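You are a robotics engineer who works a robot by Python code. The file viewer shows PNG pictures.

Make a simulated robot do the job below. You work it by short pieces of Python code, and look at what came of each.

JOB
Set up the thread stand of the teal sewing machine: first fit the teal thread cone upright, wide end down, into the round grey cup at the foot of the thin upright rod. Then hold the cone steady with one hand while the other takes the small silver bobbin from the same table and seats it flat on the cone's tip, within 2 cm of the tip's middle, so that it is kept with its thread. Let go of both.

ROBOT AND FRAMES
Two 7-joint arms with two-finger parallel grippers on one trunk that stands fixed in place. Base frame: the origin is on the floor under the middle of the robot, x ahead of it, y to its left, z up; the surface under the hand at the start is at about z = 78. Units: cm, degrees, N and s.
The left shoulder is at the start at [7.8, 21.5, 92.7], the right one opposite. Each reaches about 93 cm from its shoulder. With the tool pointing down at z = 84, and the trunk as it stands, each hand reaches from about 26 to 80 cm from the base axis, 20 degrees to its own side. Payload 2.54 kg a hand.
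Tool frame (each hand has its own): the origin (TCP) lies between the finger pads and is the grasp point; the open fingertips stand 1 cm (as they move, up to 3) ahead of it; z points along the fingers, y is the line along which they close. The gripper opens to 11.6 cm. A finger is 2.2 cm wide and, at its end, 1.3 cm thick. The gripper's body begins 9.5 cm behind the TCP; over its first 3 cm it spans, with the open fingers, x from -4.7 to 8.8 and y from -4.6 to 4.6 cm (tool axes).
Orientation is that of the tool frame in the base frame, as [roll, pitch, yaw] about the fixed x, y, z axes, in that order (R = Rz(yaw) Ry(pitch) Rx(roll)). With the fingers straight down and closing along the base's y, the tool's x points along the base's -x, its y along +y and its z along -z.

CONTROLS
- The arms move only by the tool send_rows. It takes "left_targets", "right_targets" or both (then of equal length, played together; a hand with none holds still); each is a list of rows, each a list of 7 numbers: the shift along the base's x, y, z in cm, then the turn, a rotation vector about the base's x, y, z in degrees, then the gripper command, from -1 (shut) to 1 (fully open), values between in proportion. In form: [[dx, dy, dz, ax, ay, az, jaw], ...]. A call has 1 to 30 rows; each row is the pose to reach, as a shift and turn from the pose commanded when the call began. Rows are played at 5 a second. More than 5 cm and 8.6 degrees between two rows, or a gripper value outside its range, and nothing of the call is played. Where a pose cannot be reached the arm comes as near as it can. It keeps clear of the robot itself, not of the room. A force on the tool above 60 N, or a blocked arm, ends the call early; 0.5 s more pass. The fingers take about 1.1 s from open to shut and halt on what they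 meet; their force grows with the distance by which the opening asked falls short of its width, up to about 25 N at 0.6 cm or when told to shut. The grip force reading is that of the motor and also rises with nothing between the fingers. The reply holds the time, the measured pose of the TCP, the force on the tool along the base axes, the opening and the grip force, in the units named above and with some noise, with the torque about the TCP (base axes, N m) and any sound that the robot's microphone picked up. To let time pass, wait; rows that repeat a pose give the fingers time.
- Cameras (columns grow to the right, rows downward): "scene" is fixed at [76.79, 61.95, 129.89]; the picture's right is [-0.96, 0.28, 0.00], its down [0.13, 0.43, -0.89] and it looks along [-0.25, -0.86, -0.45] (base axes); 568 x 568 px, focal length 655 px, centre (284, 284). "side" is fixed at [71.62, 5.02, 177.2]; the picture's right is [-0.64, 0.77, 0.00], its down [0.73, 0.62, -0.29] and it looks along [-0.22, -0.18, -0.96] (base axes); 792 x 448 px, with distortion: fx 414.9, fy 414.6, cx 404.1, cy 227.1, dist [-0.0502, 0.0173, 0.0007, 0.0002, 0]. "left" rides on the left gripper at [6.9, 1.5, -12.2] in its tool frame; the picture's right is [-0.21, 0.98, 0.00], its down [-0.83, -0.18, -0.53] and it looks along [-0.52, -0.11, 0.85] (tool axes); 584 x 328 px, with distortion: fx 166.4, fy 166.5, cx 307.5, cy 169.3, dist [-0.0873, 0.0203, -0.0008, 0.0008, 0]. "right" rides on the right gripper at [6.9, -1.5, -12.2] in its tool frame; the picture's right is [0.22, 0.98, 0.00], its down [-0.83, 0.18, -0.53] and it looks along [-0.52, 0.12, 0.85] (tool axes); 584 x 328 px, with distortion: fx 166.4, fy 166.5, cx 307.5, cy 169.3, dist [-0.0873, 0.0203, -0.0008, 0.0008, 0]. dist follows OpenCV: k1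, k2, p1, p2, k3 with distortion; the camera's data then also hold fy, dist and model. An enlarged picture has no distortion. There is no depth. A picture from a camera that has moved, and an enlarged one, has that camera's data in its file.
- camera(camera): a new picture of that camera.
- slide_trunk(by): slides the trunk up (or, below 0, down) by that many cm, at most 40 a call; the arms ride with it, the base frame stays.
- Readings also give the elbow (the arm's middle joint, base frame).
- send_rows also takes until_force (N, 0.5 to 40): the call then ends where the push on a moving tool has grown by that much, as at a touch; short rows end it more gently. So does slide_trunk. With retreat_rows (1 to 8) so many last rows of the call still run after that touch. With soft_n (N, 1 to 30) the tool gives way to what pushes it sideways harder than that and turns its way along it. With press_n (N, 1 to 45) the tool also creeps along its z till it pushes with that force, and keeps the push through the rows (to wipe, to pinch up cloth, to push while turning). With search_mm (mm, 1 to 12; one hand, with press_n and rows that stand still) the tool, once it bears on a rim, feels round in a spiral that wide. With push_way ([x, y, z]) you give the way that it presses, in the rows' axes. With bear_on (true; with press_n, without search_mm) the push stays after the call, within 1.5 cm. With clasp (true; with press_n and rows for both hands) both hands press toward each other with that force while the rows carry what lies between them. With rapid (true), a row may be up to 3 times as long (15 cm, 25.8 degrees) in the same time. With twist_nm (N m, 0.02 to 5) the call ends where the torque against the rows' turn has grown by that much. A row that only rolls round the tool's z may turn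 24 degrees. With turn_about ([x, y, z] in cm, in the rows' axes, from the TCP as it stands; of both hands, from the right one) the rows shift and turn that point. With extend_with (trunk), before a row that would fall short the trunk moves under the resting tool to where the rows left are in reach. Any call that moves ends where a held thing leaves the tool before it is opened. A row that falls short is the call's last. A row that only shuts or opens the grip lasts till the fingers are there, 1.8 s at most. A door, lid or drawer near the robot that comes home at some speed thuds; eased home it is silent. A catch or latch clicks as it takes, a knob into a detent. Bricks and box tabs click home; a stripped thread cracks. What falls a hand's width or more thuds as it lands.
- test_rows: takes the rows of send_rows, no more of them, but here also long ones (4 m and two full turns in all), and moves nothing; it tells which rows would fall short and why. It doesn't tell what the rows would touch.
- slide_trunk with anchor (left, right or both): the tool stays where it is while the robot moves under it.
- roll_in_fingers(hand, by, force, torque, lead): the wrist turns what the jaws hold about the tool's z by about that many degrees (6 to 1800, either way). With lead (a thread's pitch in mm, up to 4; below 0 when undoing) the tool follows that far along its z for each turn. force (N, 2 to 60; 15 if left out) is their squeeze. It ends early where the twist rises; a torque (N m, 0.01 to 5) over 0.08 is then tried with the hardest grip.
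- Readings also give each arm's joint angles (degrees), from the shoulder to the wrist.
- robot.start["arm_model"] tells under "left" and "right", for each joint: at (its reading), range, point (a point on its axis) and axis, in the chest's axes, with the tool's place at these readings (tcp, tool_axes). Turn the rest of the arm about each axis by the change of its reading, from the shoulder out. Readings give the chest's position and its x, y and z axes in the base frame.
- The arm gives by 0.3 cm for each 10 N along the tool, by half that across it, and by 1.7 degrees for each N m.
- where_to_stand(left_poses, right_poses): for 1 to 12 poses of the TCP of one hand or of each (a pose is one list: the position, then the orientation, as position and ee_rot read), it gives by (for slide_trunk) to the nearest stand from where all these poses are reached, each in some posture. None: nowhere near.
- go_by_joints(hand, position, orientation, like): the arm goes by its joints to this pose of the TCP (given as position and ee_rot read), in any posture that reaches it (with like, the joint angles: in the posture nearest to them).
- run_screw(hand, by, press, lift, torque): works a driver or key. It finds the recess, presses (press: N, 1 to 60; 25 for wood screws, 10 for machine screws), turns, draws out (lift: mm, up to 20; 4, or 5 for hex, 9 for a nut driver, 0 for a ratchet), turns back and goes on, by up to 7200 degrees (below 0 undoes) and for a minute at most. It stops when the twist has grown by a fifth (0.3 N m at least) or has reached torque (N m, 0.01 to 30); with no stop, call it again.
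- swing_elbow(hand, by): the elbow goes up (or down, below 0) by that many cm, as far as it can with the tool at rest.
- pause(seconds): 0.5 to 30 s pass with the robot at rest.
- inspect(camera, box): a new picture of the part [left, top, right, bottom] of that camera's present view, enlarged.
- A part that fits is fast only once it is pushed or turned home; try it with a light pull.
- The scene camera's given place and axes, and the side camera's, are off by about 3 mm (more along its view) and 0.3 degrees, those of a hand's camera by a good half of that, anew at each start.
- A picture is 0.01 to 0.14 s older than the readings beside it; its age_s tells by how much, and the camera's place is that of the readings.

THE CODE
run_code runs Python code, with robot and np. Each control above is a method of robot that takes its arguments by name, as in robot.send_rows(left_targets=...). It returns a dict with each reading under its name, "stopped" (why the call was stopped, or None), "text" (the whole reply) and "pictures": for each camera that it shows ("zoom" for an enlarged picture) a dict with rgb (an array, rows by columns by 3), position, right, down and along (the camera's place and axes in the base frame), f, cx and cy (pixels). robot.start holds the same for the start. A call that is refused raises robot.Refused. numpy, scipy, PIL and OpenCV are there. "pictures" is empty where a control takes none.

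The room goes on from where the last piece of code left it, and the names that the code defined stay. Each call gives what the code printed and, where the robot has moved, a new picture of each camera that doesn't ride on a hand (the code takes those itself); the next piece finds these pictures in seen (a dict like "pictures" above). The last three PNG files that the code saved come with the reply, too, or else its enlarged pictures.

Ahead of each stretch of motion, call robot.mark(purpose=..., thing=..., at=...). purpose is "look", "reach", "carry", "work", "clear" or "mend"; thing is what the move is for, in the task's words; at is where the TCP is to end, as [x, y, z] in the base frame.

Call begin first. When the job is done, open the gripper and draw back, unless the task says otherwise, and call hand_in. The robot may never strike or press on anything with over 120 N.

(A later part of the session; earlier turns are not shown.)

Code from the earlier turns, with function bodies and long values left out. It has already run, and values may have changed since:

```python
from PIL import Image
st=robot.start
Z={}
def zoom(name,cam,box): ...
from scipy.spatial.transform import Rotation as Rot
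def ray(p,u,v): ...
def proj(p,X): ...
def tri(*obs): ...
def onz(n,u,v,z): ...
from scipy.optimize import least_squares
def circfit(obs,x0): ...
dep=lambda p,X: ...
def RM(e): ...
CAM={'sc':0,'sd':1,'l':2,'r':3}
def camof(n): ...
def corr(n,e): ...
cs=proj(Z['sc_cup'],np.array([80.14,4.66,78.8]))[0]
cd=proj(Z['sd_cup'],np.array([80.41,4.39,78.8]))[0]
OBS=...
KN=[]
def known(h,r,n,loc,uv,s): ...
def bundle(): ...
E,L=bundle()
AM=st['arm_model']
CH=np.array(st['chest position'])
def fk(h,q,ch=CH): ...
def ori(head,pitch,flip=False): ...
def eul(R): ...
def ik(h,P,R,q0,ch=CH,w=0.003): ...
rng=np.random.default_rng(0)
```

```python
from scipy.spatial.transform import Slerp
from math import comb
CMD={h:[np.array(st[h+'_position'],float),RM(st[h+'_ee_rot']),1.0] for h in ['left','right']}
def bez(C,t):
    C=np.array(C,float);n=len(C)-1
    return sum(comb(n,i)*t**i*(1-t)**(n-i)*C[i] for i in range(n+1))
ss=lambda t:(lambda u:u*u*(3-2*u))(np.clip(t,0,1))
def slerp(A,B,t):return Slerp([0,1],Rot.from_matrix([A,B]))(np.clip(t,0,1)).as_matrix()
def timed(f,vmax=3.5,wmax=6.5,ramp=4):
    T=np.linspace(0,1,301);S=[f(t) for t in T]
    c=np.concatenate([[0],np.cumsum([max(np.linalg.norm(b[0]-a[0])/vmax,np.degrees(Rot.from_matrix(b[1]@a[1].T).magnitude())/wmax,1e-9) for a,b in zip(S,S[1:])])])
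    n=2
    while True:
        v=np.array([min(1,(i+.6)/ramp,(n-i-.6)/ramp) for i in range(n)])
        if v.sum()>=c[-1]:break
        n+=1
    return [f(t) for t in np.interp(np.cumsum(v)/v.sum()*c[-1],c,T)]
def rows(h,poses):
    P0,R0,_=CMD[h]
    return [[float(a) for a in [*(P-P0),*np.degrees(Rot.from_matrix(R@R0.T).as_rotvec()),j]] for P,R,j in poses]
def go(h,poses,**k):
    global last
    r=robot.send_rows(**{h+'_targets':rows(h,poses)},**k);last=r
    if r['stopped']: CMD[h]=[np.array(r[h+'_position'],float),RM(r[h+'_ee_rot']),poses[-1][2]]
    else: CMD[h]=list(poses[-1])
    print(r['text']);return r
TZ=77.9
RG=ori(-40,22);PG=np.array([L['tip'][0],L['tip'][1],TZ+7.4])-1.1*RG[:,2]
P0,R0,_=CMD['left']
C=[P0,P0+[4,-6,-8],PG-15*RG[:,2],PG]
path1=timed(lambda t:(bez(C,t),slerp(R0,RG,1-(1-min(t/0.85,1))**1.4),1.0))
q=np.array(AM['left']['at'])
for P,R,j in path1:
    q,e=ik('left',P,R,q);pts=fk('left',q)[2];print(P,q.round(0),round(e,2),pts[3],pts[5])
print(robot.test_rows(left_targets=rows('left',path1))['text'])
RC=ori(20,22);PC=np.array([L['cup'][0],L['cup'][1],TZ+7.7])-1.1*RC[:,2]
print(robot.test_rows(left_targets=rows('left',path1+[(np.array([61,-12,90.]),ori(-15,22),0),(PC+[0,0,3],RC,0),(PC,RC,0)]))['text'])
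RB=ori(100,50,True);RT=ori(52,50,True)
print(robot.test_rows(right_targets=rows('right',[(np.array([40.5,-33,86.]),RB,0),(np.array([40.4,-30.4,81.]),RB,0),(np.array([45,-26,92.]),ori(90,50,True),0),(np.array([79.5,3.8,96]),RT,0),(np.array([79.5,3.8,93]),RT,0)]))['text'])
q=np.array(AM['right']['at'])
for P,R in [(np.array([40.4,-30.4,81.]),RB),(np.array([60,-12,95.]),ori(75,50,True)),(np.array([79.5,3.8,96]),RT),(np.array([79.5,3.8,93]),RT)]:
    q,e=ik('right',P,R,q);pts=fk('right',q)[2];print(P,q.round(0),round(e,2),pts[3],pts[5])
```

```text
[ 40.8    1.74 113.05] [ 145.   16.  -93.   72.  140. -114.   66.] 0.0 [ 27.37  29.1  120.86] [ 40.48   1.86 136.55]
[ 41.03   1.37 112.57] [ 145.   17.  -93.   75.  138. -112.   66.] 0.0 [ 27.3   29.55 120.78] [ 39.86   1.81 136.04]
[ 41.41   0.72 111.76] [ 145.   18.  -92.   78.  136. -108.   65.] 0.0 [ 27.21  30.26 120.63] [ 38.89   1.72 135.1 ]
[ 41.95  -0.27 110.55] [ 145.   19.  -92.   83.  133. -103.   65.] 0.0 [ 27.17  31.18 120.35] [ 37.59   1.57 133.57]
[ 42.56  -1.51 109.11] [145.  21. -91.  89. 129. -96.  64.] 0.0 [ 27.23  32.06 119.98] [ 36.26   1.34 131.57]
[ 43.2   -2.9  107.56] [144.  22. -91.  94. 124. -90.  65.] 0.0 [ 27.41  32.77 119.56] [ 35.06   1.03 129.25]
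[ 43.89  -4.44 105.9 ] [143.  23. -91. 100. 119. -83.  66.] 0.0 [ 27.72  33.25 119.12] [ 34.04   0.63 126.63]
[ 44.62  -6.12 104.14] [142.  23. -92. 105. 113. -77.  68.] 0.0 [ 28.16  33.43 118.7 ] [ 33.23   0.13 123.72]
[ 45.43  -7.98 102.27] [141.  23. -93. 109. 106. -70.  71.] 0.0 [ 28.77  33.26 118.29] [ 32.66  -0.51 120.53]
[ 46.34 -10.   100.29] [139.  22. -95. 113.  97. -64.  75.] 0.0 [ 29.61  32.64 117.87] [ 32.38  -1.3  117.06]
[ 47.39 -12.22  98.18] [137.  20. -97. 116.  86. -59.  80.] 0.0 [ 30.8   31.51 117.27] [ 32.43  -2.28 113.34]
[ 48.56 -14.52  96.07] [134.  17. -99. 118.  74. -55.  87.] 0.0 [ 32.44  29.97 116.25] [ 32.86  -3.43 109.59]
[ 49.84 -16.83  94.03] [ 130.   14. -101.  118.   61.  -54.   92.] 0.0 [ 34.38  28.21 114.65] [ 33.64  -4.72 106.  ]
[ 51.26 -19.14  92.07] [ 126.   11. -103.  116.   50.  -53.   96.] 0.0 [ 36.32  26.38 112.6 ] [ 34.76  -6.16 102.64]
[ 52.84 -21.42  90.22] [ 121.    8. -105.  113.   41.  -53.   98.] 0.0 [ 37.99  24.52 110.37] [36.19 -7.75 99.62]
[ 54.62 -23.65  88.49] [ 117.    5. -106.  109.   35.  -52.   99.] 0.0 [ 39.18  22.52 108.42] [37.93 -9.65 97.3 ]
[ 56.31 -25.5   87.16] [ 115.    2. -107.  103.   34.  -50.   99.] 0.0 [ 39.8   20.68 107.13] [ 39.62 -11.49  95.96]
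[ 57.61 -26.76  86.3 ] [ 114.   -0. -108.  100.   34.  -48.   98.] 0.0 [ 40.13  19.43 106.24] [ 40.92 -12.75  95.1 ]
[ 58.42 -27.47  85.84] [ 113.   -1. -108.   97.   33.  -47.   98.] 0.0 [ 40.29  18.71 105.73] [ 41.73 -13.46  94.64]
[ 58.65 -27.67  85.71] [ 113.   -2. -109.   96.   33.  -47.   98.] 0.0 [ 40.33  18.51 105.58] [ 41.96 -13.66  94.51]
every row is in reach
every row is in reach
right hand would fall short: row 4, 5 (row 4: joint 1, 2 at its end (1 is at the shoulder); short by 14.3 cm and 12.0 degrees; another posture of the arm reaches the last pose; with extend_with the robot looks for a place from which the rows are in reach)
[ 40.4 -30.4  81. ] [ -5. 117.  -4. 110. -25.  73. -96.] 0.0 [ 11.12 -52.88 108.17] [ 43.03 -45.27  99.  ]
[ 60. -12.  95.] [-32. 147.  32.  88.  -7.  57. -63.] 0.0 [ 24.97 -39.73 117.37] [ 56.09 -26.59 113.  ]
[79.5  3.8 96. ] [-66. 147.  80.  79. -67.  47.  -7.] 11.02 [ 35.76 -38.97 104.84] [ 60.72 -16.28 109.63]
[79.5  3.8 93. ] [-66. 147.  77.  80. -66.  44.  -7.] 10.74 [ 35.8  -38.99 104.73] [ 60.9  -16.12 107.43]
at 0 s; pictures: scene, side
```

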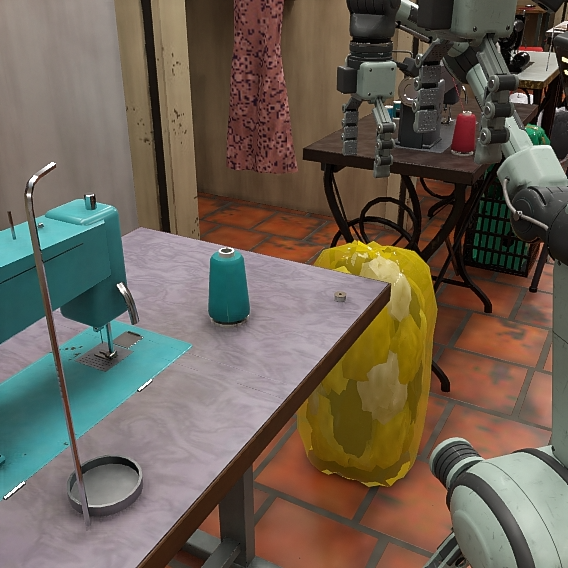

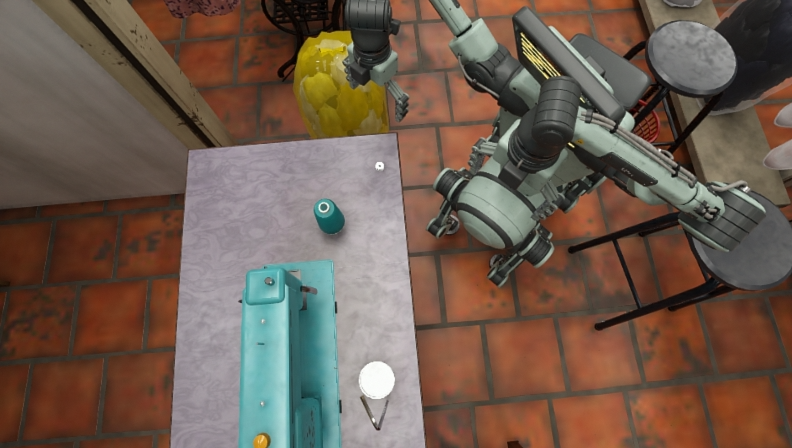

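```python
qs=np.array(AM['right']['at'])
for head in [60,80,100,120]:
    RB=ori(head,50,True);Pb=np.array([40.2,-29.2,81.1])-1.1*np.array([np.cos(np.radians(head)),np.sin(np.radians(head)),0])+[0,0,9]
    for q0 in [[20,70,-30,110,0,60,-100],[60,70,-70,110,0,60,-100],[100,70,-110,110,0,60,-100]]:
        q,e=ik('right',Pb,RB,np.array(q0,float))
        tr=np.array([fk('right',qs+(q-qs)*t)[0] for t in np.linspace(0,1,21)])
        print(head,q.round(0),round(e,2),'elbow',fk('right',q)[2][3],'len',np.linalg.norm(np.diff(tr,axis=0),axis=1).sum().round(1),tr[[5,10,15]].round(0).tolist())
q=np.array([60,70,-70,110,0,60,-100.])
for P,R in [(np.array([40.4,-30.4,81.]),ori(90,50,True)),(np.array([60,-12,95.]),ori(70,50,True)),(np.array([79.5,3.8,96]),RT),(np.array([79.5,3.8,93]),RT)]:
    q,e=ik('right',P,R,q);pts=fk('right',q)[2];print(P,q.round(0),round(e,2),pts[3],pts[5])
for a,b in [((352,231),(508,289)),((344,330),(506,330)),((337,425),(508,366))]:
    Z['t1']=corr('sc_rf',E);Z['t2']=corr('sd_rf',E)
    X,e=tri(('t1',*a),('t2',*b));print(RM(st['right_ee_rot']).T@(X-st['right_position']),e)
```

```text
60 [ 26. 135. -24. 124. -14.  54. -68.] 0.0 elbow [ -0.98 -46.9  115.34] len 13.2 [[36.0, -30.0, 97.0], [37.0, -29.0, 94.0], [38.0, -29.0, 92.0]]
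60 [ 30. 128. -24. 124. -22.  57. -59.] 0.0 elbow [ -1.16 -49.46 112.01] len 12.2 [[37.0, -31.0, 98.0], [37.0, -30.0, 94.0], [38.0, -30.0, 92.0]]
60 [113.  98. -82. 124. -55.  82. -27.] 0.0 elbow [  5.2  -56.5   91.95] len 23.5 [[34.0, -38.0, 99.0], [34.0, -39.0, 94.0], [37.0, -36.0, 91.0]]
80 [ 18. 123. -14. 114. -20.  70. -76.] 0.0 elbow [  4.   -51.21 111.08] len 12.1 [[37.0, -31.0, 98.0], [37.0, -31.0, 95.0], [39.0, -30.0, 92.0]]
80 [ 77.  92. -50. 114. -46.  88. -48.] 0.0 elbow [  8.6  -56.58  93.92] len 19.3 [[35.0, -37.0, 99.0], [36.0, -38.0, 95.0], [38.0, -35.0, 92.0]]
80 [118.  91. -90. 114. -47.  89. -48.] 0.0 elbow [  8.9  -56.59  93.34] len 24.6 [[34.0, -39.0, 99.0], [34.0, -40.0, 94.0], [37.0, -36.0, 91.0]]
100 [  1. 123.  -0. 105. -18.  82. -93.] 0.0 elbow [  9.65 -50.99 111.73] len 12.2 [[37.0, -31.0, 98.0], [38.0, -31.0, 95.0], [39.0, -30.0, 93.0]]
100 [ 85.  82. -59. 105. -44. 101. -63.] 0.0 elbow [ 14.34 -56.    93.25] len 22.6 [[34.0, -38.0, 99.0], [35.0, -39.0, 95.0], [38.0, -36.0, 91.0]]
100 [122.  83. -99. 105. -41.  97. -66.] 0.0 elbow [ 13.21 -56.07  95.74] len 25.8 [[33.0, -39.0, 98.0], [34.0, -40.0, 93.0], [38.0, -35.0, 91.0]]
120 [ -14.  129.    8.   98.  -15.   92. -112.] 0.0 elbow [ 15.17 -48.41 114.08] len 12.4 [[37.0, -31.0, 98.0], [38.0, -31.0, 95.0], [39.0, -30.0, 93.0]]
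120 [ 90.  73. -65.  98. -43. 112. -77.] 0.0 elbow [ 19.59 -54.57  93.7 ] len 25.5 [[34.0, -39.0, 98.0], [35.0, -40.0, 94.0], [38.0, -36.0, 91.0]]
120 [ 124.   74. -106.   98.  -37.  106.  -85.] 0.0 elbow [ 17.63 -54.69  98.71] len 27.1 [[33.0, -40.0, 98.0], [35.0, -40.0, 92.0], [38.0, -35.0, 90.0]]
[ 40.4 -30.4  81. ] [ 69.  92. -58. 114. -48.  83. -67.] 0.0 [  8.66 -56.59  93.58] [ 40.41 -45.51  99.  ]
[ 60. -12.  95.] [ 97.  47. -67.  91. -69.  81. -22.] 0.0 [ 32.57 -46.1   96.62] [ 54.84 -26.2  113.  ]
[79.5  3.8 96. ] [105.   4. -76.  33. -80.  73. -21.] 0.01 [ 41.6  -22.34 102.18] [ 70.2   -8.11 114.  ]
[79.5  3.8 93. ] [102.   7. -77.  39. -81.  70. -19.] 0.0 [ 41.96 -23.95 100.43] [ 70.2   -8.11 111.  ]
[-1.09  7.06 -6.45] [0.03, 0.03]
[-1.12  6.99 -4.01] [0.01, 0.01]
[-1.09  6.96 -1.63] [0.06, 0.06]
at 0 s; pictures: none, as the robot has not moved
```

```python
print('bag top',tri(('scene',372,255),('side',335,55)))
def ikfix(h,P,R,q0,i,val,ch=CH):
    lo,hi=np.array(AM[h]['range']).T
    def res(q):
        p,r,_=fk(h,q,ch)
        return np.concatenate([p-P,30*Rot.from_matrix(r@R.T).as_rotvec(),[q[i]-val]])
    s=least_squares(res,np.clip(q0,lo+.01,hi-.01),bounds=(lo,hi));return s.x,np.linalg.norm(s.fun)
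for head in [70,85,100]:
  for dz in [7,0]:
    RB=ori(head,50,True);Pb=np.array([40.2,-29.2,81.1])-1.1*np.array([np.cos(np.radians(head)),np.sin(np.radians(head)),0])+[0,0,dz]
    for v in [15,30,50,80]:
        q,e=ikfix('right',Pb,RB,np.array([v,70,20-v,110,-50,90,-60.]),0,v)
        tr=np.array([fk('right',qs+(q-qs)*t)[0] for t in np.linspace(0,1,21)])
        print(head,dz,q.round(0),round(e,2),'elbow',fk('right',q)[2][3],'len',np.linalg.norm(np.diff(tr,axis=0),axis=1).sum().round(1),tr[[5,10,15]].round(0).tolist())
```

```text
bag top (array([ 14.77, -72.26,  63.94]), [0.15, 0.15])
70 7 [ 15.  70.  25. 121. -63. 101. -28.] 0.0 elbow [ 12.5  -54.7   82.36] len 16.0 [[36.0, -34.0, 98.0], [37.0, -35.0, 94.0], [38.0, -33.0, 91.0]]
70 7 [ 30.  56.  20. 120. -69. 115. -21.] 0.47 elbow [ 18.94 -50.92  77.19] len 19.4 [[35.0, -36.0, 98.0], [36.0, -37.0, 94.0], [38.0, -35.0, 90.0]]
70 7 [ 50. 104. -32. 121. -43.  74. -48.] 0.0 elbow [  3.43 -55.83  98.69] len 16.0 [[36.0, -34.0, 98.0], [37.0, -35.0, 94.0], [38.0, -33.0, 91.0]]
70 7 [ 80.  98. -57. 121. -49.  80. -42.] 0.0 elbow [  5.02 -56.46  94.39] len 20.2 [[35.0, -36.0, 98.0], [36.0, -38.0, 94.0], [38.0, -35.0, 91.0]]
70 0 [ 15.  48.  28. 124. -78. 115. -30.] 0.06 elbow [ 15.39 -48.24  71.35] len 24.7 [[36.0, -36.0, 96.0], [37.0, -37.0, 90.0], [38.0, -35.0, 85.0]]
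70 0 [ 30. 114. -32. 124. -36.  56. -65.] 0.0 elbow [  2.53 -53.85 105.34] len 20.7 [[37.0, -33.0, 96.0], [38.0, -32.0, 91.0], [39.0, -32.0, 86.0]]
70 0 [ 50. 106. -45. 124. -46.  64. -55.] 0.0 elbow [  2.49 -55.62  99.11] len 22.5 [[37.0, -35.0, 96.0], [38.0, -35.0, 91.0], [39.0, -34.0, 86.0]]
70 0 [ 80. 101. -70. 124. -53.  70. -49.] 0.0 elbow [  3.08 -56.25  94.33] len 26.1 [[36.0, -37.0, 97.0], [36.0, -38.0, 91.0], [38.0, -36.0, 85.0]]
85 7 [ 15.  86.  11. 113. -49.  92. -51.] 0.0 elbow [ 10.3  -56.48  91.12] len 15.2 [[37.0, -34.0, 98.0], [38.0, -34.0, 94.0], [39.0, -33.0, 91.0]]
85 7 [ 30.  66.  10. 113. -60. 109. -39.] 0.0 elbow [ 16.43 -53.72  81.81] len 18.8 [[36.0, -36.0, 98.0], [36.0, -37.0, 94.0], [38.0, -35.0, 91.0]]
85 7 [ 50.  92. -28. 113. -46.  88. -55.] 0.0 elbow [  8.93 -56.57  94.17] len 17.9 [[36.0, -35.0, 98.0], [37.0, -36.0, 94.0], [38.0, -34.0, 91.0]]
85 7 [ 80.  91. -57. 113. -46.  89. -55.] 0.0 elbow [  9.14 -56.57  93.65] len 21.5 [[35.0, -37.0, 98.0], [36.0, -38.0, 94.0], [38.0, -36.0, 90.0]]
85 0 [ 15.  59.  18. 117. -68. 109. -45.] 0.0 elbow [ 14.14 -51.98  76.56] len 24.2 [[36.0, -36.0, 96.0], [37.0, -37.0, 91.0], [38.0, -35.0, 85.0]]
85 0 [ 30. 101. -26. 117. -42.  73. -69.] 0.0 elbow [  6.46 -56.07  98.75] len 21.7 [[37.0, -34.0, 96.0], [38.0, -34.0, 91.0], [39.0, -33.0, 86.0]]
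85 0 [ 50.  96. -42. 117. -47.  77. -65.] 0.0 elbow [  6.79 -56.48  95.59] len 23.6 [[36.0, -36.0, 97.0], [37.0, -36.0, 91.0], [39.0, -35.0, 86.0]]
85 0 [ 80.  94. -70. 117. -49.  80. -62.] 0.0 elbow [  7.11 -56.59  93.62] len 26.8 [[35.0, -37.0, 97.0], [36.0, -39.0, 91.0], [38.0, -36.0, 85.0]]
100 7 [ 15.  99.  -0. 111. -37.  88. -75.] 2.41 elbow [  8.3  -56.08  98.83] len 14.3 [[36.0, -33.0, 98.0], [37.0, -33.0, 94.0], [38.0, -33.0, 91.0]]
100 7 [ 30.  76.  -0. 110. -51. 105. -59.] 2.11 elbow [ 13.87 -55.49  86.38] len 18.3 [[36.0, -35.0, 98.0], [36.0, -36.0, 94.0], [37.0, -35.0, 90.0]]
100 7 [ 50.  77. -21. 107. -50. 105. -59.] 0.0 elbow [ 15.64 -55.48  88.66] len 20.7 [[35.0, -37.0, 98.0], [36.0, -38.0, 94.0], [38.0, -35.0, 91.0]]
100 7 [ 80.  83. -57. 107. -45.  99. -65.] 0.0 elbow [ 13.61 -56.13  92.87] len 23.1 [[35.0, -38.0, 98.0], [35.0, -39.0, 94.0], [38.0, -36.0, 90.0]]
100 0 [ 15.  83.  -0. 112. -52.  94. -70.] 1.09 elbow [ 10.9  -56.28  89.05] len 22.6 [[37.0, -35.0, 96.0], [38.0, -35.0, 91.0], [39.0, -34.0, 86.0]]
100 0 [ 30.  81. -14. 110. -53.  96. -68.] 0.0 elbow [ 12.51 -56.04  88.55] len 24.2 [[36.0, -36.0, 97.0], [37.0, -37.0, 91.0], [39.0, -35.0, 86.0]]
100 0 [ 50.  86. -38. 110. -49.  91. -72.] 0.0 elbow [ 11.75 -56.37  91.56] len 25.4 [[36.0, -37.0, 97.0], [37.0, -38.0, 91.0], [39.0, -35.0, 86.0]]
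100 0 [ 80.  87. -69. 110. -48.  90. -73.] 0.0 elbow [ 11.48 -56.42  92.86] len 28.0 [[35.0, -38.0, 97.0], [36.0, -39.0, 91.0], [38.0, -36.0, 85.0]]
at 0 s; pictures: none, as the robot has not moved
```

```python
from scipy.spatial.distance import cdist
def ahead(w):
    Lk=7.0;d=4.9-(11.6-w)/2
    return 1+np.sqrt(Lk**2-d**2)-np.sqrt(Lk**2-4.9**2)
def hand_pts(P,R,w,fingers=True):
    S=[];a=ahead(w)
    if fingers:
      for s in(-1,1):
        for z in np.arange(a-0.6,a-8,-0.8):
            for x in(-.5,.5):
                S.append([x,s*(w/2+.65),z,.68])
                if z<a-2.2:S.append([x,s*(w/2+1.2),z,.8])
    for z in [-10,-11,-12]:
        for x in np.linspace(-4.2,8.3,9):
            for y in np.linspace(-4.1,4.1,6):S.append([x,y,z,.6])
    for z in[-14.5,-17,-20]:S.append([0,0,z,4.8])
    S.append([0,0,-23.5,6.5]);S.append([7,0,-13,2.8])
    S=np.array(S);return np.c_[S[:,:3]@R.T+P,S[:,3]]
def gap(A,B):return (cdist(A[:,:3],B[:,:3])-A[:,3:]-B[:,3]).min()
def cone_pts(x,y,z0):
    return np.array([[x+r*np.cos(a),y+r*np.sin(a),z0+h,0] for h in np.arange(0,11.9,.5) for r in [np.interp(h,[0,1.5,10,11,11.1],[3.1,3.35,2.62,2.2,1.22])] for a in np.linspace(0,6.28,24)])
RH=hand_pts(*CMD['right'][:2],11.6);CP=cone_pts(*L['tip'][:2],TZ)
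for P,R,j in path1[6:]:
    H=hand_pts(P,R,11.6);print(P,round(gap(H,RH),1),round(gap(H,CP),1),round((H[:,2]-H[:,3]).min()-TZ,1))
```

```text
[ 43.89  -4.44 105.9 ] 13.6 27.5 26.1
[ 44.62  -6.12 104.14] 12.3 25.3 24.3
[ 45.43  -7.98 102.27] 10.9 23.0 22.4
[ 46.34 -10.   100.29] 9.6 20.6 20.4
[ 47.39 -12.22  98.18] 8.4 17.9 18.4
[ 48.56 -14.52  96.07] 7.5 15.2 16.3
[ 49.84 -16.83  94.03] 7.1 12.5 13.3
[ 51.26 -19.14  92.07] 7.5 10.0 10.5
[ 52.84 -21.42  90.22] 8.6 7.5 8.1
[ 54.62 -23.65  88.49] 9.1 5.3 6.0
[ 56.31 -25.5   87.16] 8.1 3.9 4.7
[ 57.61 -26.76  86.3 ] 7.6 3.3 3.9
[ 58.42 -27.47  85.84] 7.4 3.0 3.4
[ 58.65 -27.67  85.71] 7.4 3.0 3.3
at 0 s; pictures: none, as the robot has not moved
```

```python
robot.mark(purpose='reach',thing='teal thread cone',at=[float(a) for a in PG])
r=go('left',path1)
def handpic(h,name):
    p=robot.camera(camera=h)['pictures'][h]; Z[name]=p
    Image.fromarray(p['rgb']).resize((1168,656),Image.LANCZOS).save(name+'.png');return p
handpic('left','l_1')
zoom('sc_g','scene',[170,220,290,340]);zoom('sd_g','side',[270,170,400,260]);
```

```text
clock: 4.5
left_position: [58.59, -27.71, 85.67]
left_ee_rot: [179.3, 68.1, 139.4]
left_contact_force: [0.6, -0.5, 0.2]
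left_ft_torque: [0.02, 0.04, 0.03]
left_grip_width: 11.59
left_gripper_force: 0.0
left_joint angles: [115.2, -2.9, -111.2, 96.1, 33.3, -45.2, 101.0]
left_elbow: [39.68, 17.7, 106.91]
right_position: [35.85, -32.14, 100.98]
right_ee_rot: [179.9, -0.1, 180.0]
right_contact_force: [0.5, 0.4, -0.2]
right_ft_torque: [0.02, 0.01, -0.01]
right_grip_width: 11.6
right_gripper_force: 0.1
right_joint angles: [2.5, 124.8, 32.7, 108.4, -43.9, 106.1, -145.0]
right_elbow: [8.59, -49.55, 113.68]
left joints allow a turn about the tool's z of: [90.0, -150.0]
trunk travel left (down, up): [-16.4, 12.5]
chest position: [4.73, -0.11, 92.74]
chest axes: [[1.0, 0.0, 0.0001], [0.0, 1.0, 0.0], [-0.0001, 0.0, 1.0]]
sc_g (568, 568, 3) {'position': array([ 76.79,  61.95, 129.89]), 'right': array([-0.96,  0.28,  0.  ]), 'down': array([ 0.13,  0.43, -0.89]), 'along': array([-0.25, -0.86, -0.45]), 'f': 3101.5, 'cx': 539.6, 'cy': 302.9, 'age_s': 0.019}
sd_g (447, 792, 3) {'position': array([ 71.62,   5.02, 177.2 ]), 'right': array([-0.64,  0.77,  0.  ]), 'down': array([ 0.73,  0.62, -0.29]), 'along': array([-0.22, -0.18, -0.96]), 'f': 2046.1, 'cx': 738.7, 'cy': 283.7, 'age_s': 0.039}
at 4 s; pictures: scene, side, l_1.png, sc_g.png, sd_g.png
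```

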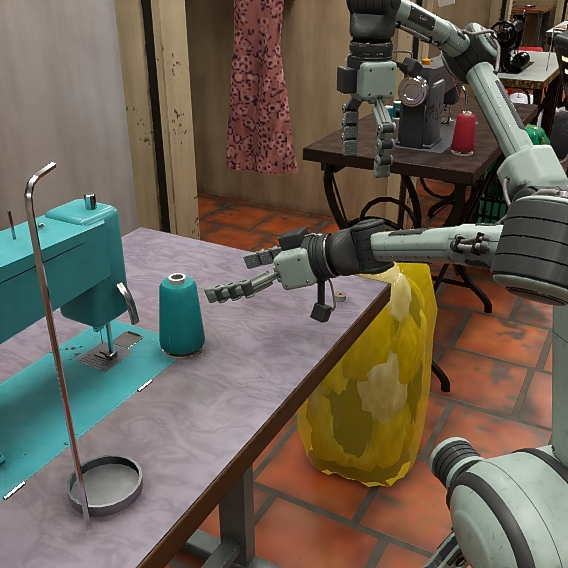

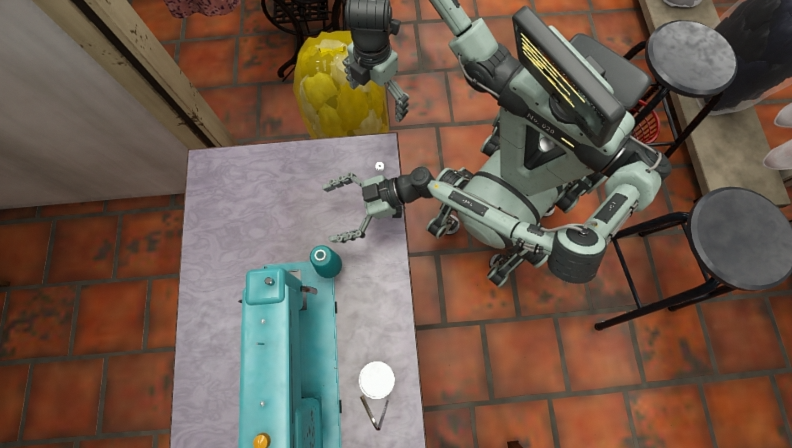

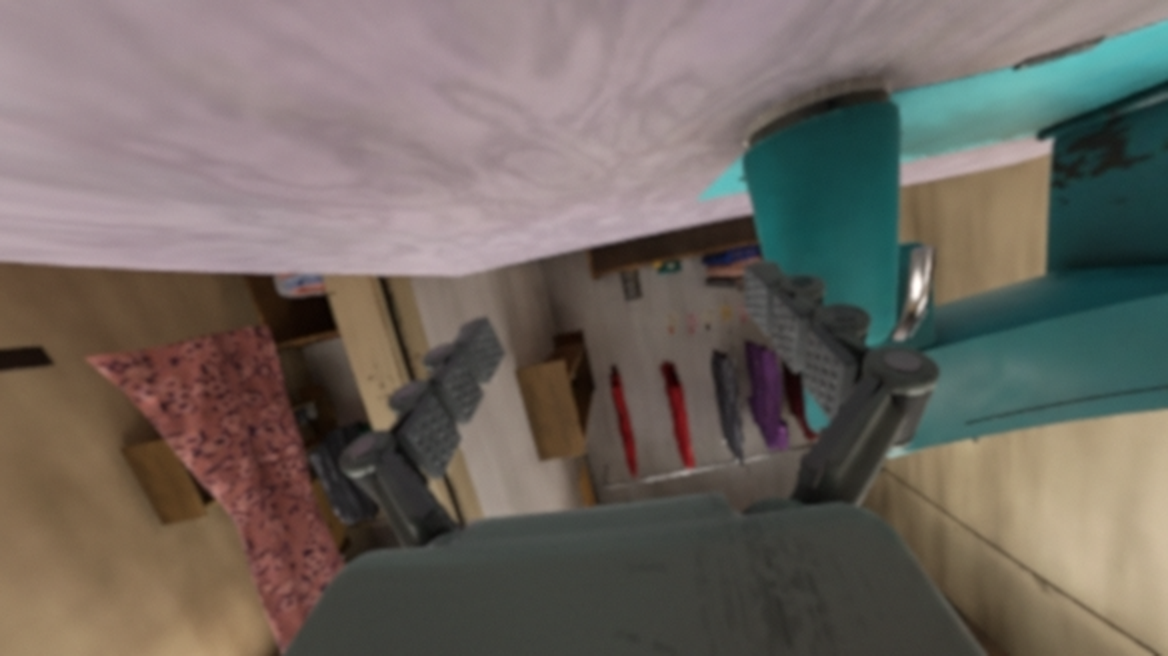

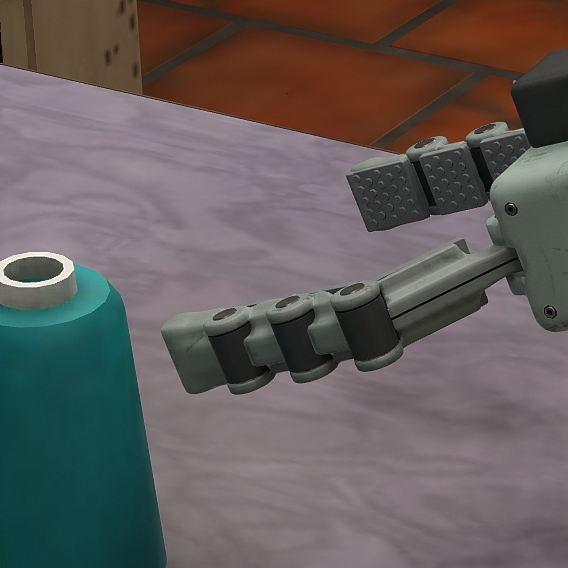

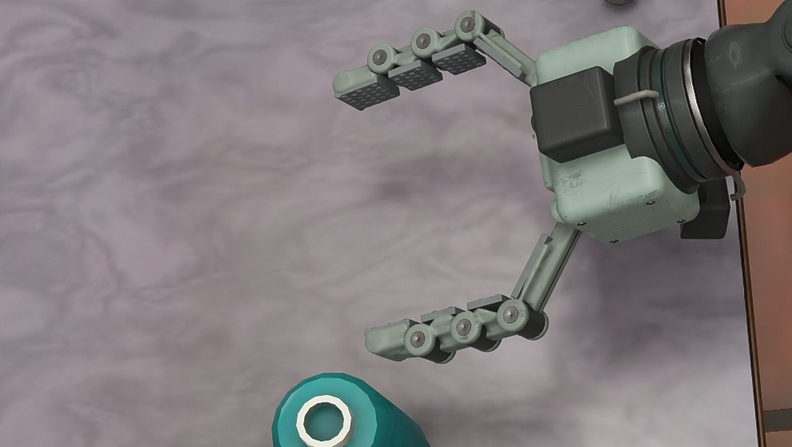

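```python
zoom('sc_cone2','scene',[130,262,235,367]);zoom('sd_cone2','side',[285,228,365,298]);zoom('sd_bob2','side',[345,130,415,200]);
```

```text
sc_cone2 (568, 568, 3) {'position': array([ 76.79,  61.95, 129.89]), 'right': array([-0.96,  0.28,  0.  ]), 'down': array([ 0.13,  0.43, -0.89]), 'along': array([-0.25, -0.86, -0.45]), 'f': 3544.6, 'cx': 833.1, 'cy': 119.0, 'age_s': 0.019}
sd_cone2 (447, 792, 3) {'position': array([ 71.62,   5.02, 177.2 ]), 'right': array([-0.64,  0.77,  0.  ]), 'down': array([ 0.73,  0.62, -0.29]), 'along': array([-0.22, -0.18, -0.96]), 'f': 2632.8, 'cx': 900.1, 'cy': -5.5, 'age_s': 0.039}
sd_bob2 (447, 792, 3) {'position': array([ 71.62,   5.02, 177.2 ]), 'right': array([-0.64,  0.77,  0.  ]), 'down': array([ 0.73,  0.62, -0.29]), 'along': array([-0.22, -0.18, -0.96]), 'f': 2632.8, 'cx': 549.4, 'cy': 619.4, 'age_s': 0.039}
at 4 s; pictures: sc_cone2.png, sd_cone2.png, sd_bob2.png
```

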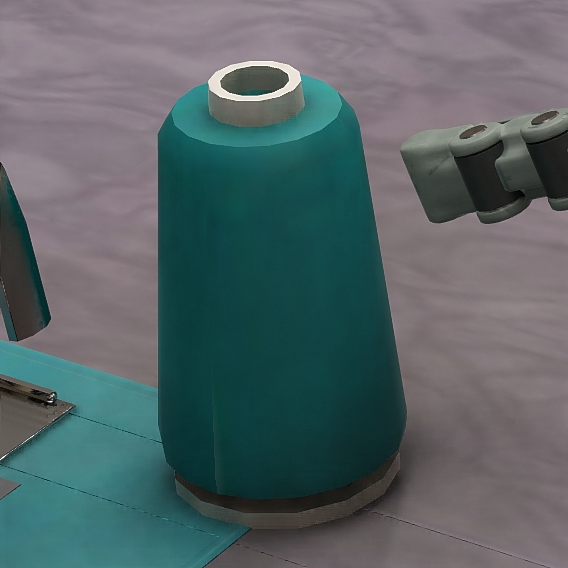

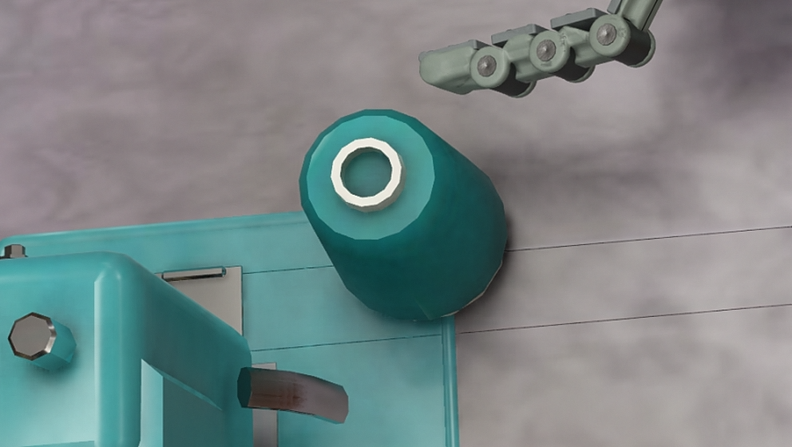

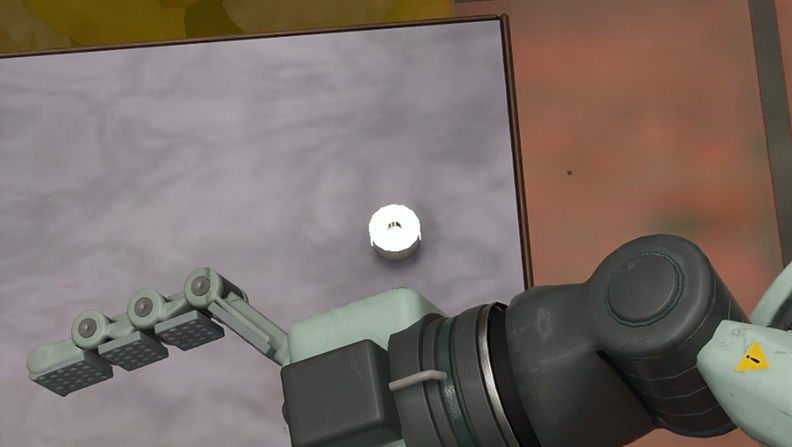

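```python
r1=last
OBS['tip2']=[('sc_cone2',254.5,80,1.5),('sd_cone2',366.5,172.5,1.5)]
known('left',r1,'sc_g',[0,-5.8,1],(357,204),4)
known('left',r1,'sd_g',[0,-5.8,1],(348,103),4)
E,L=bundle()
def ctri(*obs):
    o=[]
    for i,(n,u,v) in enumerate(obs):Z['t%d'%i]=corr(n,E);o.append(('t%d'%i,u,v))
    return tri(*o)
def conz(n,u,v,z):
    Z['t0']=corr(n,E);return onz('t0',u,v,z)
print('base pred',proj(corr('sc_cone2',E),L['tip2']-[0,0,11.8]))
LEV=[ctri(('sc_mach',345,397),('sd_mach',572,231))[0],ctri(('sc_mach',300,280),('sd_mach',491,214))[0]]
print(LEV,ctri(('sc_mach',252,90),('sd_mach',401,191)))
zoom('sc_lcam','scene',[270,240,370,340]);
print(proj(corr('sc_lcam',E),Z['l_1']['position']),Z['l_1']['position'],Z['sc_lcam']['f']/dep(Z['sc_lcam'],Z['l_1']['position']))
zoom('l_cone2','left',[340,20,500,200]);
print(proj(corr('l_cone2',E),[L['tip2']-[0,0,11.8],L['tip2']-[0,0,8]]))
```

```text
tip [ 59.43 -28.35  89.72] +- [0.08 0.12 0.11]
bob [ 40.22 -29.22  78.94] +- [0.09 0.12 0.13]
cup [80.22  4.7  79.17] +- [0.13 0.14 0.17]
bed [ 66.53 -21.88  77.98] +- [0.13 0.16 0.19]
rodfoot [82.22  9.51 78.01] +- [0.15 0.17 0.21]
rodend [ 80.2    4.69 114.16] +- [0.13 0.16 0.14]
tip2 [ 67.94 -21.41  89.69] +- [0.09 0.13 0.12]
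[[ 0.03 -0.1   0.08  0.1  -0.15 -0.01]
 [ 0.14 -0.   -0.13 -0.03  0.09 -0.07]
 [-0.11  0.08 -0.26 -0.08 -0.13  0.01]
 [ 0.09 -0.    0.2   0.06 -0.01  0.06]]
res [-0.01 -0.13  0.02  0.14 -0.02 -0.19 -0.29  0.34 -0.04 -0.49  0.59  0.31 -0.6  -0.2   0.09  0.05  0.19 -0.13  0.4   0.8  -0.53 -0.25  0.01 -0.05 -0.01  0.05
  0.01 -0.05  0.33 -0.07 -0.3   0.89 -0.45 -0.14 -0.29  0.    0.24 -0.27  0.06 -0.01 -0.05  0.05  0.17  0.38  0.32 -0.4   0.37  0.6  -0.11 -0.89 -0.32 -0.12]
base pred [[286.61 467.52]]
[array([ 74.42, -17.69,  85.39]), array([ 75.74, -19.12,  90.81])] (array([ 76.71, -19.48,  99.82]), [0.0, 0.0])
sc_lcam (568, 568, 3) {'position': array([ 76.79,  61.95, 129.89]), 'right': array([-0.96,  0.28,  0.  ]), 'down': array([ 0.13,  0.43, -0.89]), 'along': array([-0.25, -0.86, -0.45]), 'f': 3721.8, 'cx': 79.5, 'cy': 249.9, 'age_s': 0.019}
[[241.55 383.54]] [ 49.13 -17.6   83.87] 38.83254377931613
l_cone2 (327, 584, 3) {'position': array([ 49.13, -17.6 ,  83.87]), 'right': array([0.69, 0.7 , 0.2 ]), 'down': array([-0.26, -0.02,  0.96]), 'along': array([ 0.68, -0.72,  0.17]), 'f': 276.6, 'cx': 89.4, 'cy': 270.9, 'age_s': 0.033}
[[263.34  68.89]
 [270.1  143.52]]
at 4 s; pictures: sc_lcam.png, l_cone2.png
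```

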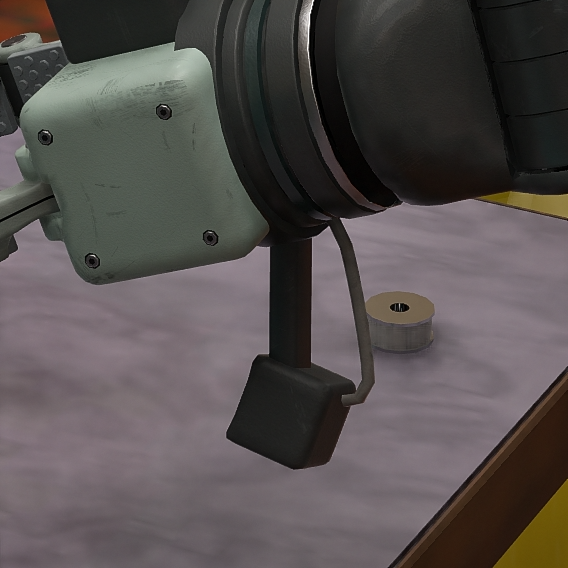

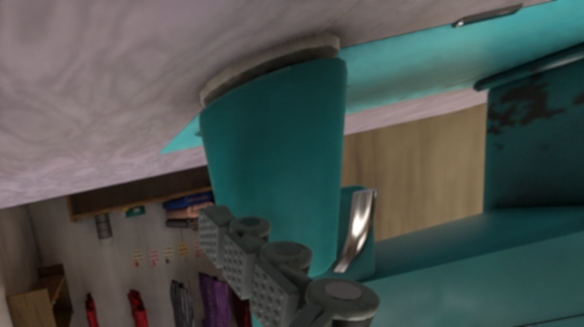

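```python
TZ=77.97
def seg(a,b,r,n=20):return np.array([[*(np.array(a)+(np.array(b)-np.array(a))*t),r] for t in np.linspace(0,1,n)])
u=np.array([1,1,0])/2**.5
MACH=np.vstack([seg(*LEV,1.0)]+[seg(np.array([76.7,-19.5,z])-4*u,np.array([76.7,-19.5,z])+35*u,0.3,60) for z in np.arange(86,101.1,1)]+[seg([78.2,-21.2,78],[78.2,-21.2,103],1)])
ROD=np.vstack([seg(L['rodfoot'],[*L['rodfoot'][:2],114],.4,80),seg([*L['rodfoot'][:2],113.5],L['rodend'],.4)])
CP=cone_pts(*L['tip2'][:2],TZ)
RG=ori(-25,22);PG=np.array([*L['tip2'][:2],TZ+7.4])-1.1*RG[:,2]
P0,R0,_=CMD['left']
hd=lambda a:np.array([np.cos(np.radians(a)),np.sin(np.radians(a)),0])
C=[P0,P0-3.2*hd(-40)+2.2*hd(50),PG-8*hd(-25)-1.5*hd(65),PG]
f=lambda t:(bez(C,t),slerp(R0,RG,min(t/0.8,1)),1.0)
path2=timed(f,vmax=2.2,ramp=3)
for t in np.linspace(0,1,17):
    P,R,j=f(t);H=hand_pts(P,R,11.6);print(P,round(gap(H,RH),1),round(gap(H,CP),1),round(gap(H,MACH),1))
print([round(gap(hand_pts(PG,RG,w),MACH),1) for w in [11.6,10,8,6]],len(path2))
print(robot.test_rows(left_targets=rows('left',path2))['text'])
```

```text
[ 58.65 -27.67  85.71] 7.4 1.5 9.7
[ 58.49 -26.95  85.71] 7.6 1.6 9.9
[ 58.39 -26.22  85.72] 7.8 1.7 10.2
[ 58.36 -25.49  85.72] 8.0 1.9 10.4
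[ 58.41 -24.76  85.72] 8.2 2.1 10.3
[ 58.55 -24.05  85.73] 8.5 2.4 10.2
[ 58.77 -23.37  85.73] 8.8 2.6 10.0
[ 59.08 -22.74  85.74] 9.0 2.8 9.8
[ 59.49 -22.16  85.75] 9.2 3.1 9.5
[ 60.01 -21.65  85.75] 9.4 3.2 9.2
[ 60.63 -21.22  85.76] 9.6 3.3 8.8
[ 61.38 -20.88  85.77] 9.7 3.4 8.2
[ 62.24 -20.64  85.77] 9.8 3.3 7.6
[ 63.23 -20.52  85.78] 10.0 3.2 6.8
[ 64.35 -20.53  85.78] 10.4 3.0 5.7
[ 65.61 -20.68  85.78] 11.0 2.9 4.5
[ 67.02 -20.97  85.78] 11.5 3.0 3.1
[np.float64(3.1), np.float64(2.5), np.float64(2.2), np.float64(2.4)] 10
every row is in reach
at 4 s; pictures: scene, side
```

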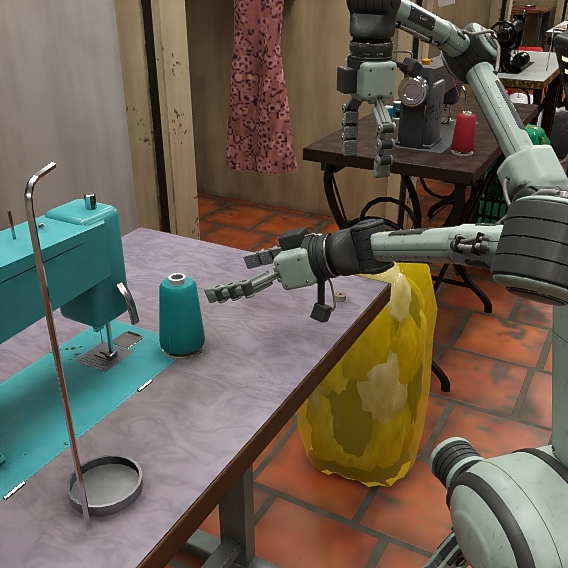

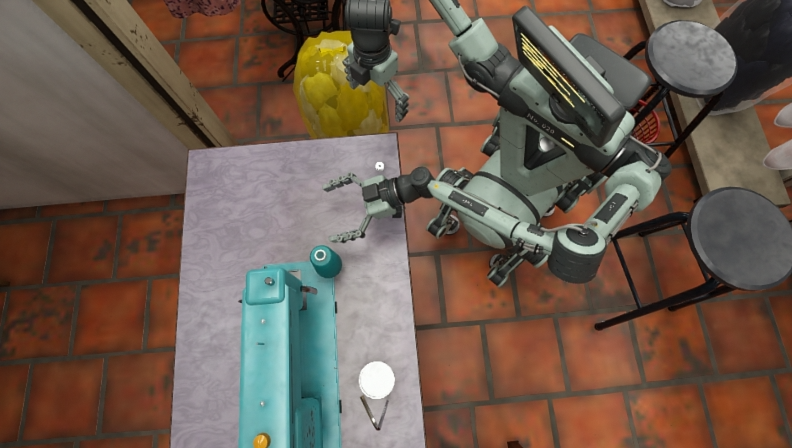

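```python
robot.mark(purpose='mend',thing='teal thread cone',at=[float(a) for a in PG])
r2=go('left',path2)
zoom('sc_g2','scene',[125,255,245,375]);zoom('sd_g2','side',[270,215,400,305]);
```

```text
clock: 6.8
left_position: [67.1, -21.15, 85.78]
left_ee_rot: [179.9, 68.2, 154.6]
left_contact_force: [0.9, -0.3, -0.9]
left_ft_torque: [0.0, -0.01, 0.0]
left_grip_width: 11.59
left_gripper_force: 0.1
left_joint angles: [113.8, -0.3, -113.5, 89.9, 36.9, -50.7, 100.5]
left_elbow: [39.94, 19.53, 106.1]
right_position: [35.86, -32.14, 100.98]
right_ee_rot: [179.9, -0.1, 180.0]
right_contact_force: [0.4, -0.2, -0.6]
right_ft_torque: [0.0, -0.02, 0.0]
right_grip_width: 11.6
right_gripper_force: 0.1
right_joint angles: [2.5, 124.9, 32.8, 108.3, -43.8, 106.1, -145.0]
right_elbow: [8.59, -49.55, 113.68]
left joints allow a turn about the tool's z of: [100.0, -150.0]
trunk travel left (down, up): [-16.4, 12.5]
chest position: [4.94, 0.04, 92.71]
chest axes: [[1.0, 0.0, 0.0], [0.0, 1.0, 0.0], [0.0, 0.0, 1.0]]
sc_g2 (568, 568, 3) {'position': array([ 76.79,  61.95, 129.89]), 'right': array([-0.96,  0.28,  0.  ]), 'down': array([ 0.13,  0.43, -0.89]), 'along': array([-0.25, -0.86, -0.45]), 'f': 3101.5, 'cx': 752.6, 'cy': 137.3, 'age_s': 0.038}
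sd_g2 (447, 792, 3) {'position': array([ 71.62,   5.02, 177.2 ]), 'right': array([-0.64,  0.77,  0.  ]), 'down': array([ 0.73,  0.62, -0.29]), 'along': array([-0.22, -0.18, -0.96]), 'f': 2046.1, 'cx': 739.0, 'cy': 60.2, 'age_s': 0.024}
at 7 s; pictures: scene, side, sc_g2.png, sd_g2.png
```

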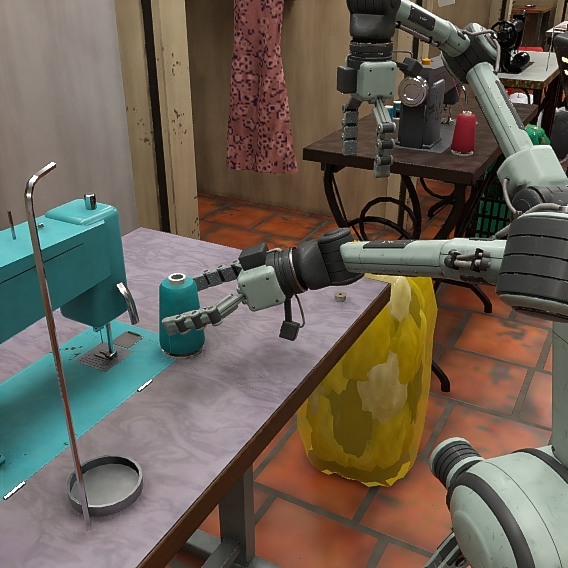

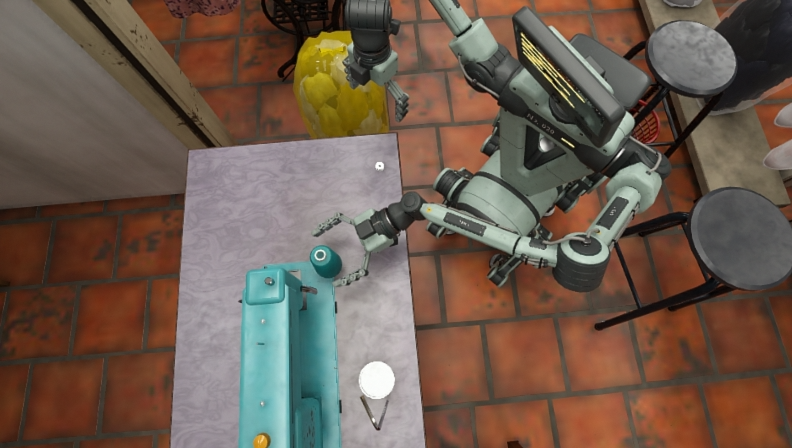

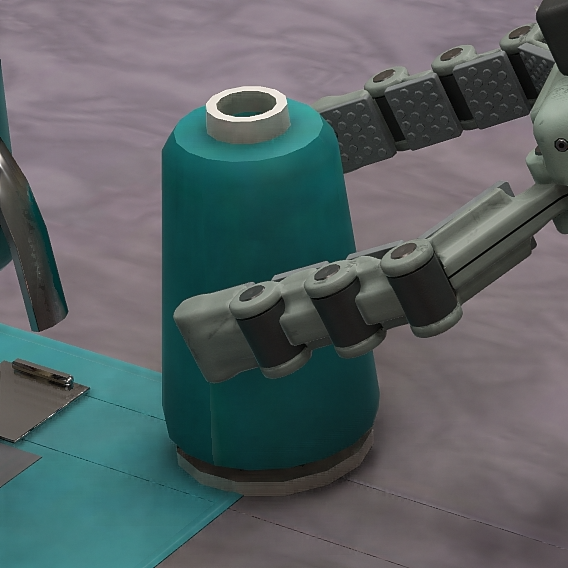

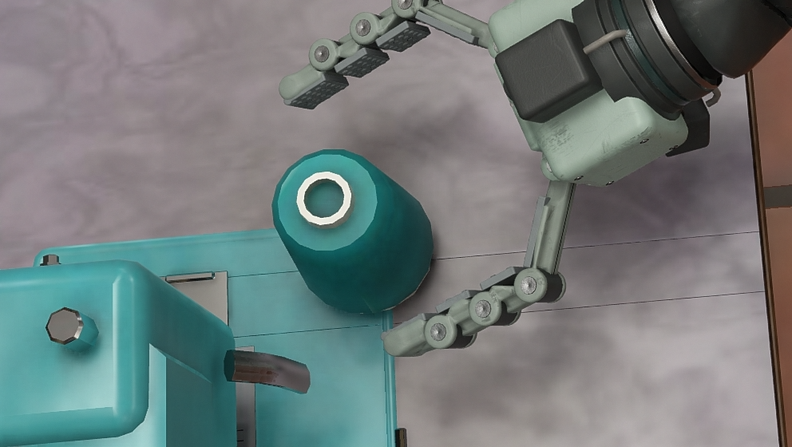

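```python
robot.mark(purpose='reach',thing='teal thread cone',at=[float(a) for a in PG])
r3=go('left',[(PG,RG,-1.0)])
zoom('sc_g3','scene',[130,262,235,367]);zoom('sd_g3','side',[285,228,365,298]);handpic('left','l_3');
```

```text
clock: 8.4
left_position: [67.08, -21.17, 85.75]
left_ee_rot: [179.9, 68.2, 154.7]
left_contact_force: [-0.5, -0.7, -0.4]
left_mean force: [0.1, -0.22, 0.06]
left_ft_torque: [0.0, 0.03, 0.0]
left_grip_width: 5.59
left_gripper_force: 24.4
left_joint angles: [114.3, -0.6, -114.2, 89.9, 37.1, -50.5, 101.3]
left_elbow: [39.96, 19.42, 106.42]
right_position: [35.85, -32.14, 100.98]
right_ee_rot: [179.9, -0.1, 180.0]
right_contact_force: [0.6, 0.5, 0.3]
right_mean force: [0.0, 0.32, -0.09]
right_ft_torque: [0.03, 0.0, 0.02]
right_grip_width: 11.6
right_gripper_force: 0.0
right_joint angles: [2.5, 124.8, 32.8, 108.3, -43.8, 106.1, -145.0]
right_elbow: [8.59, -49.55, 113.68]
left joints allow a turn about the tool's z of: [100.0, -150.0]
trunk travel left (down, up): [-16.4, 12.5]
chest position: [4.94, 0.04, 92.74]
chest axes: [[1.0, 0.0, 0.0], [0.0, 1.0, 0.0], [0.0, 0.0, 1.0]]
sc_g3 (568, 568, 3) {'position': array([ 76.79,  61.95, 129.89]), 'right': array([-0.96,  0.28,  0.  ]), 'down': array([ 0.13,  0.43, -0.89]), 'along': array([-0.25, -0.86, -0.45]), 'f': 3544.6, 'cx': 833.1, 'cy': 119.0, 'age_s': 0.028}
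sd_g3 (447, 792, 3) {'position': array([ 71.62,   5.02, 177.2 ]), 'right': array([-0.64,  0.77,  0.  ]), 'down': array([ 0.73,  0.62, -0.29]), 'along': array([-0.22, -0.18, -0.96]), 'f': 2632.8, 'cx': 900.1, 'cy': -5.5, 'age_s': 0.014}
at 8 s; pictures: scene, side, sc_g3.png, sd_g3.png, l_3.png
```

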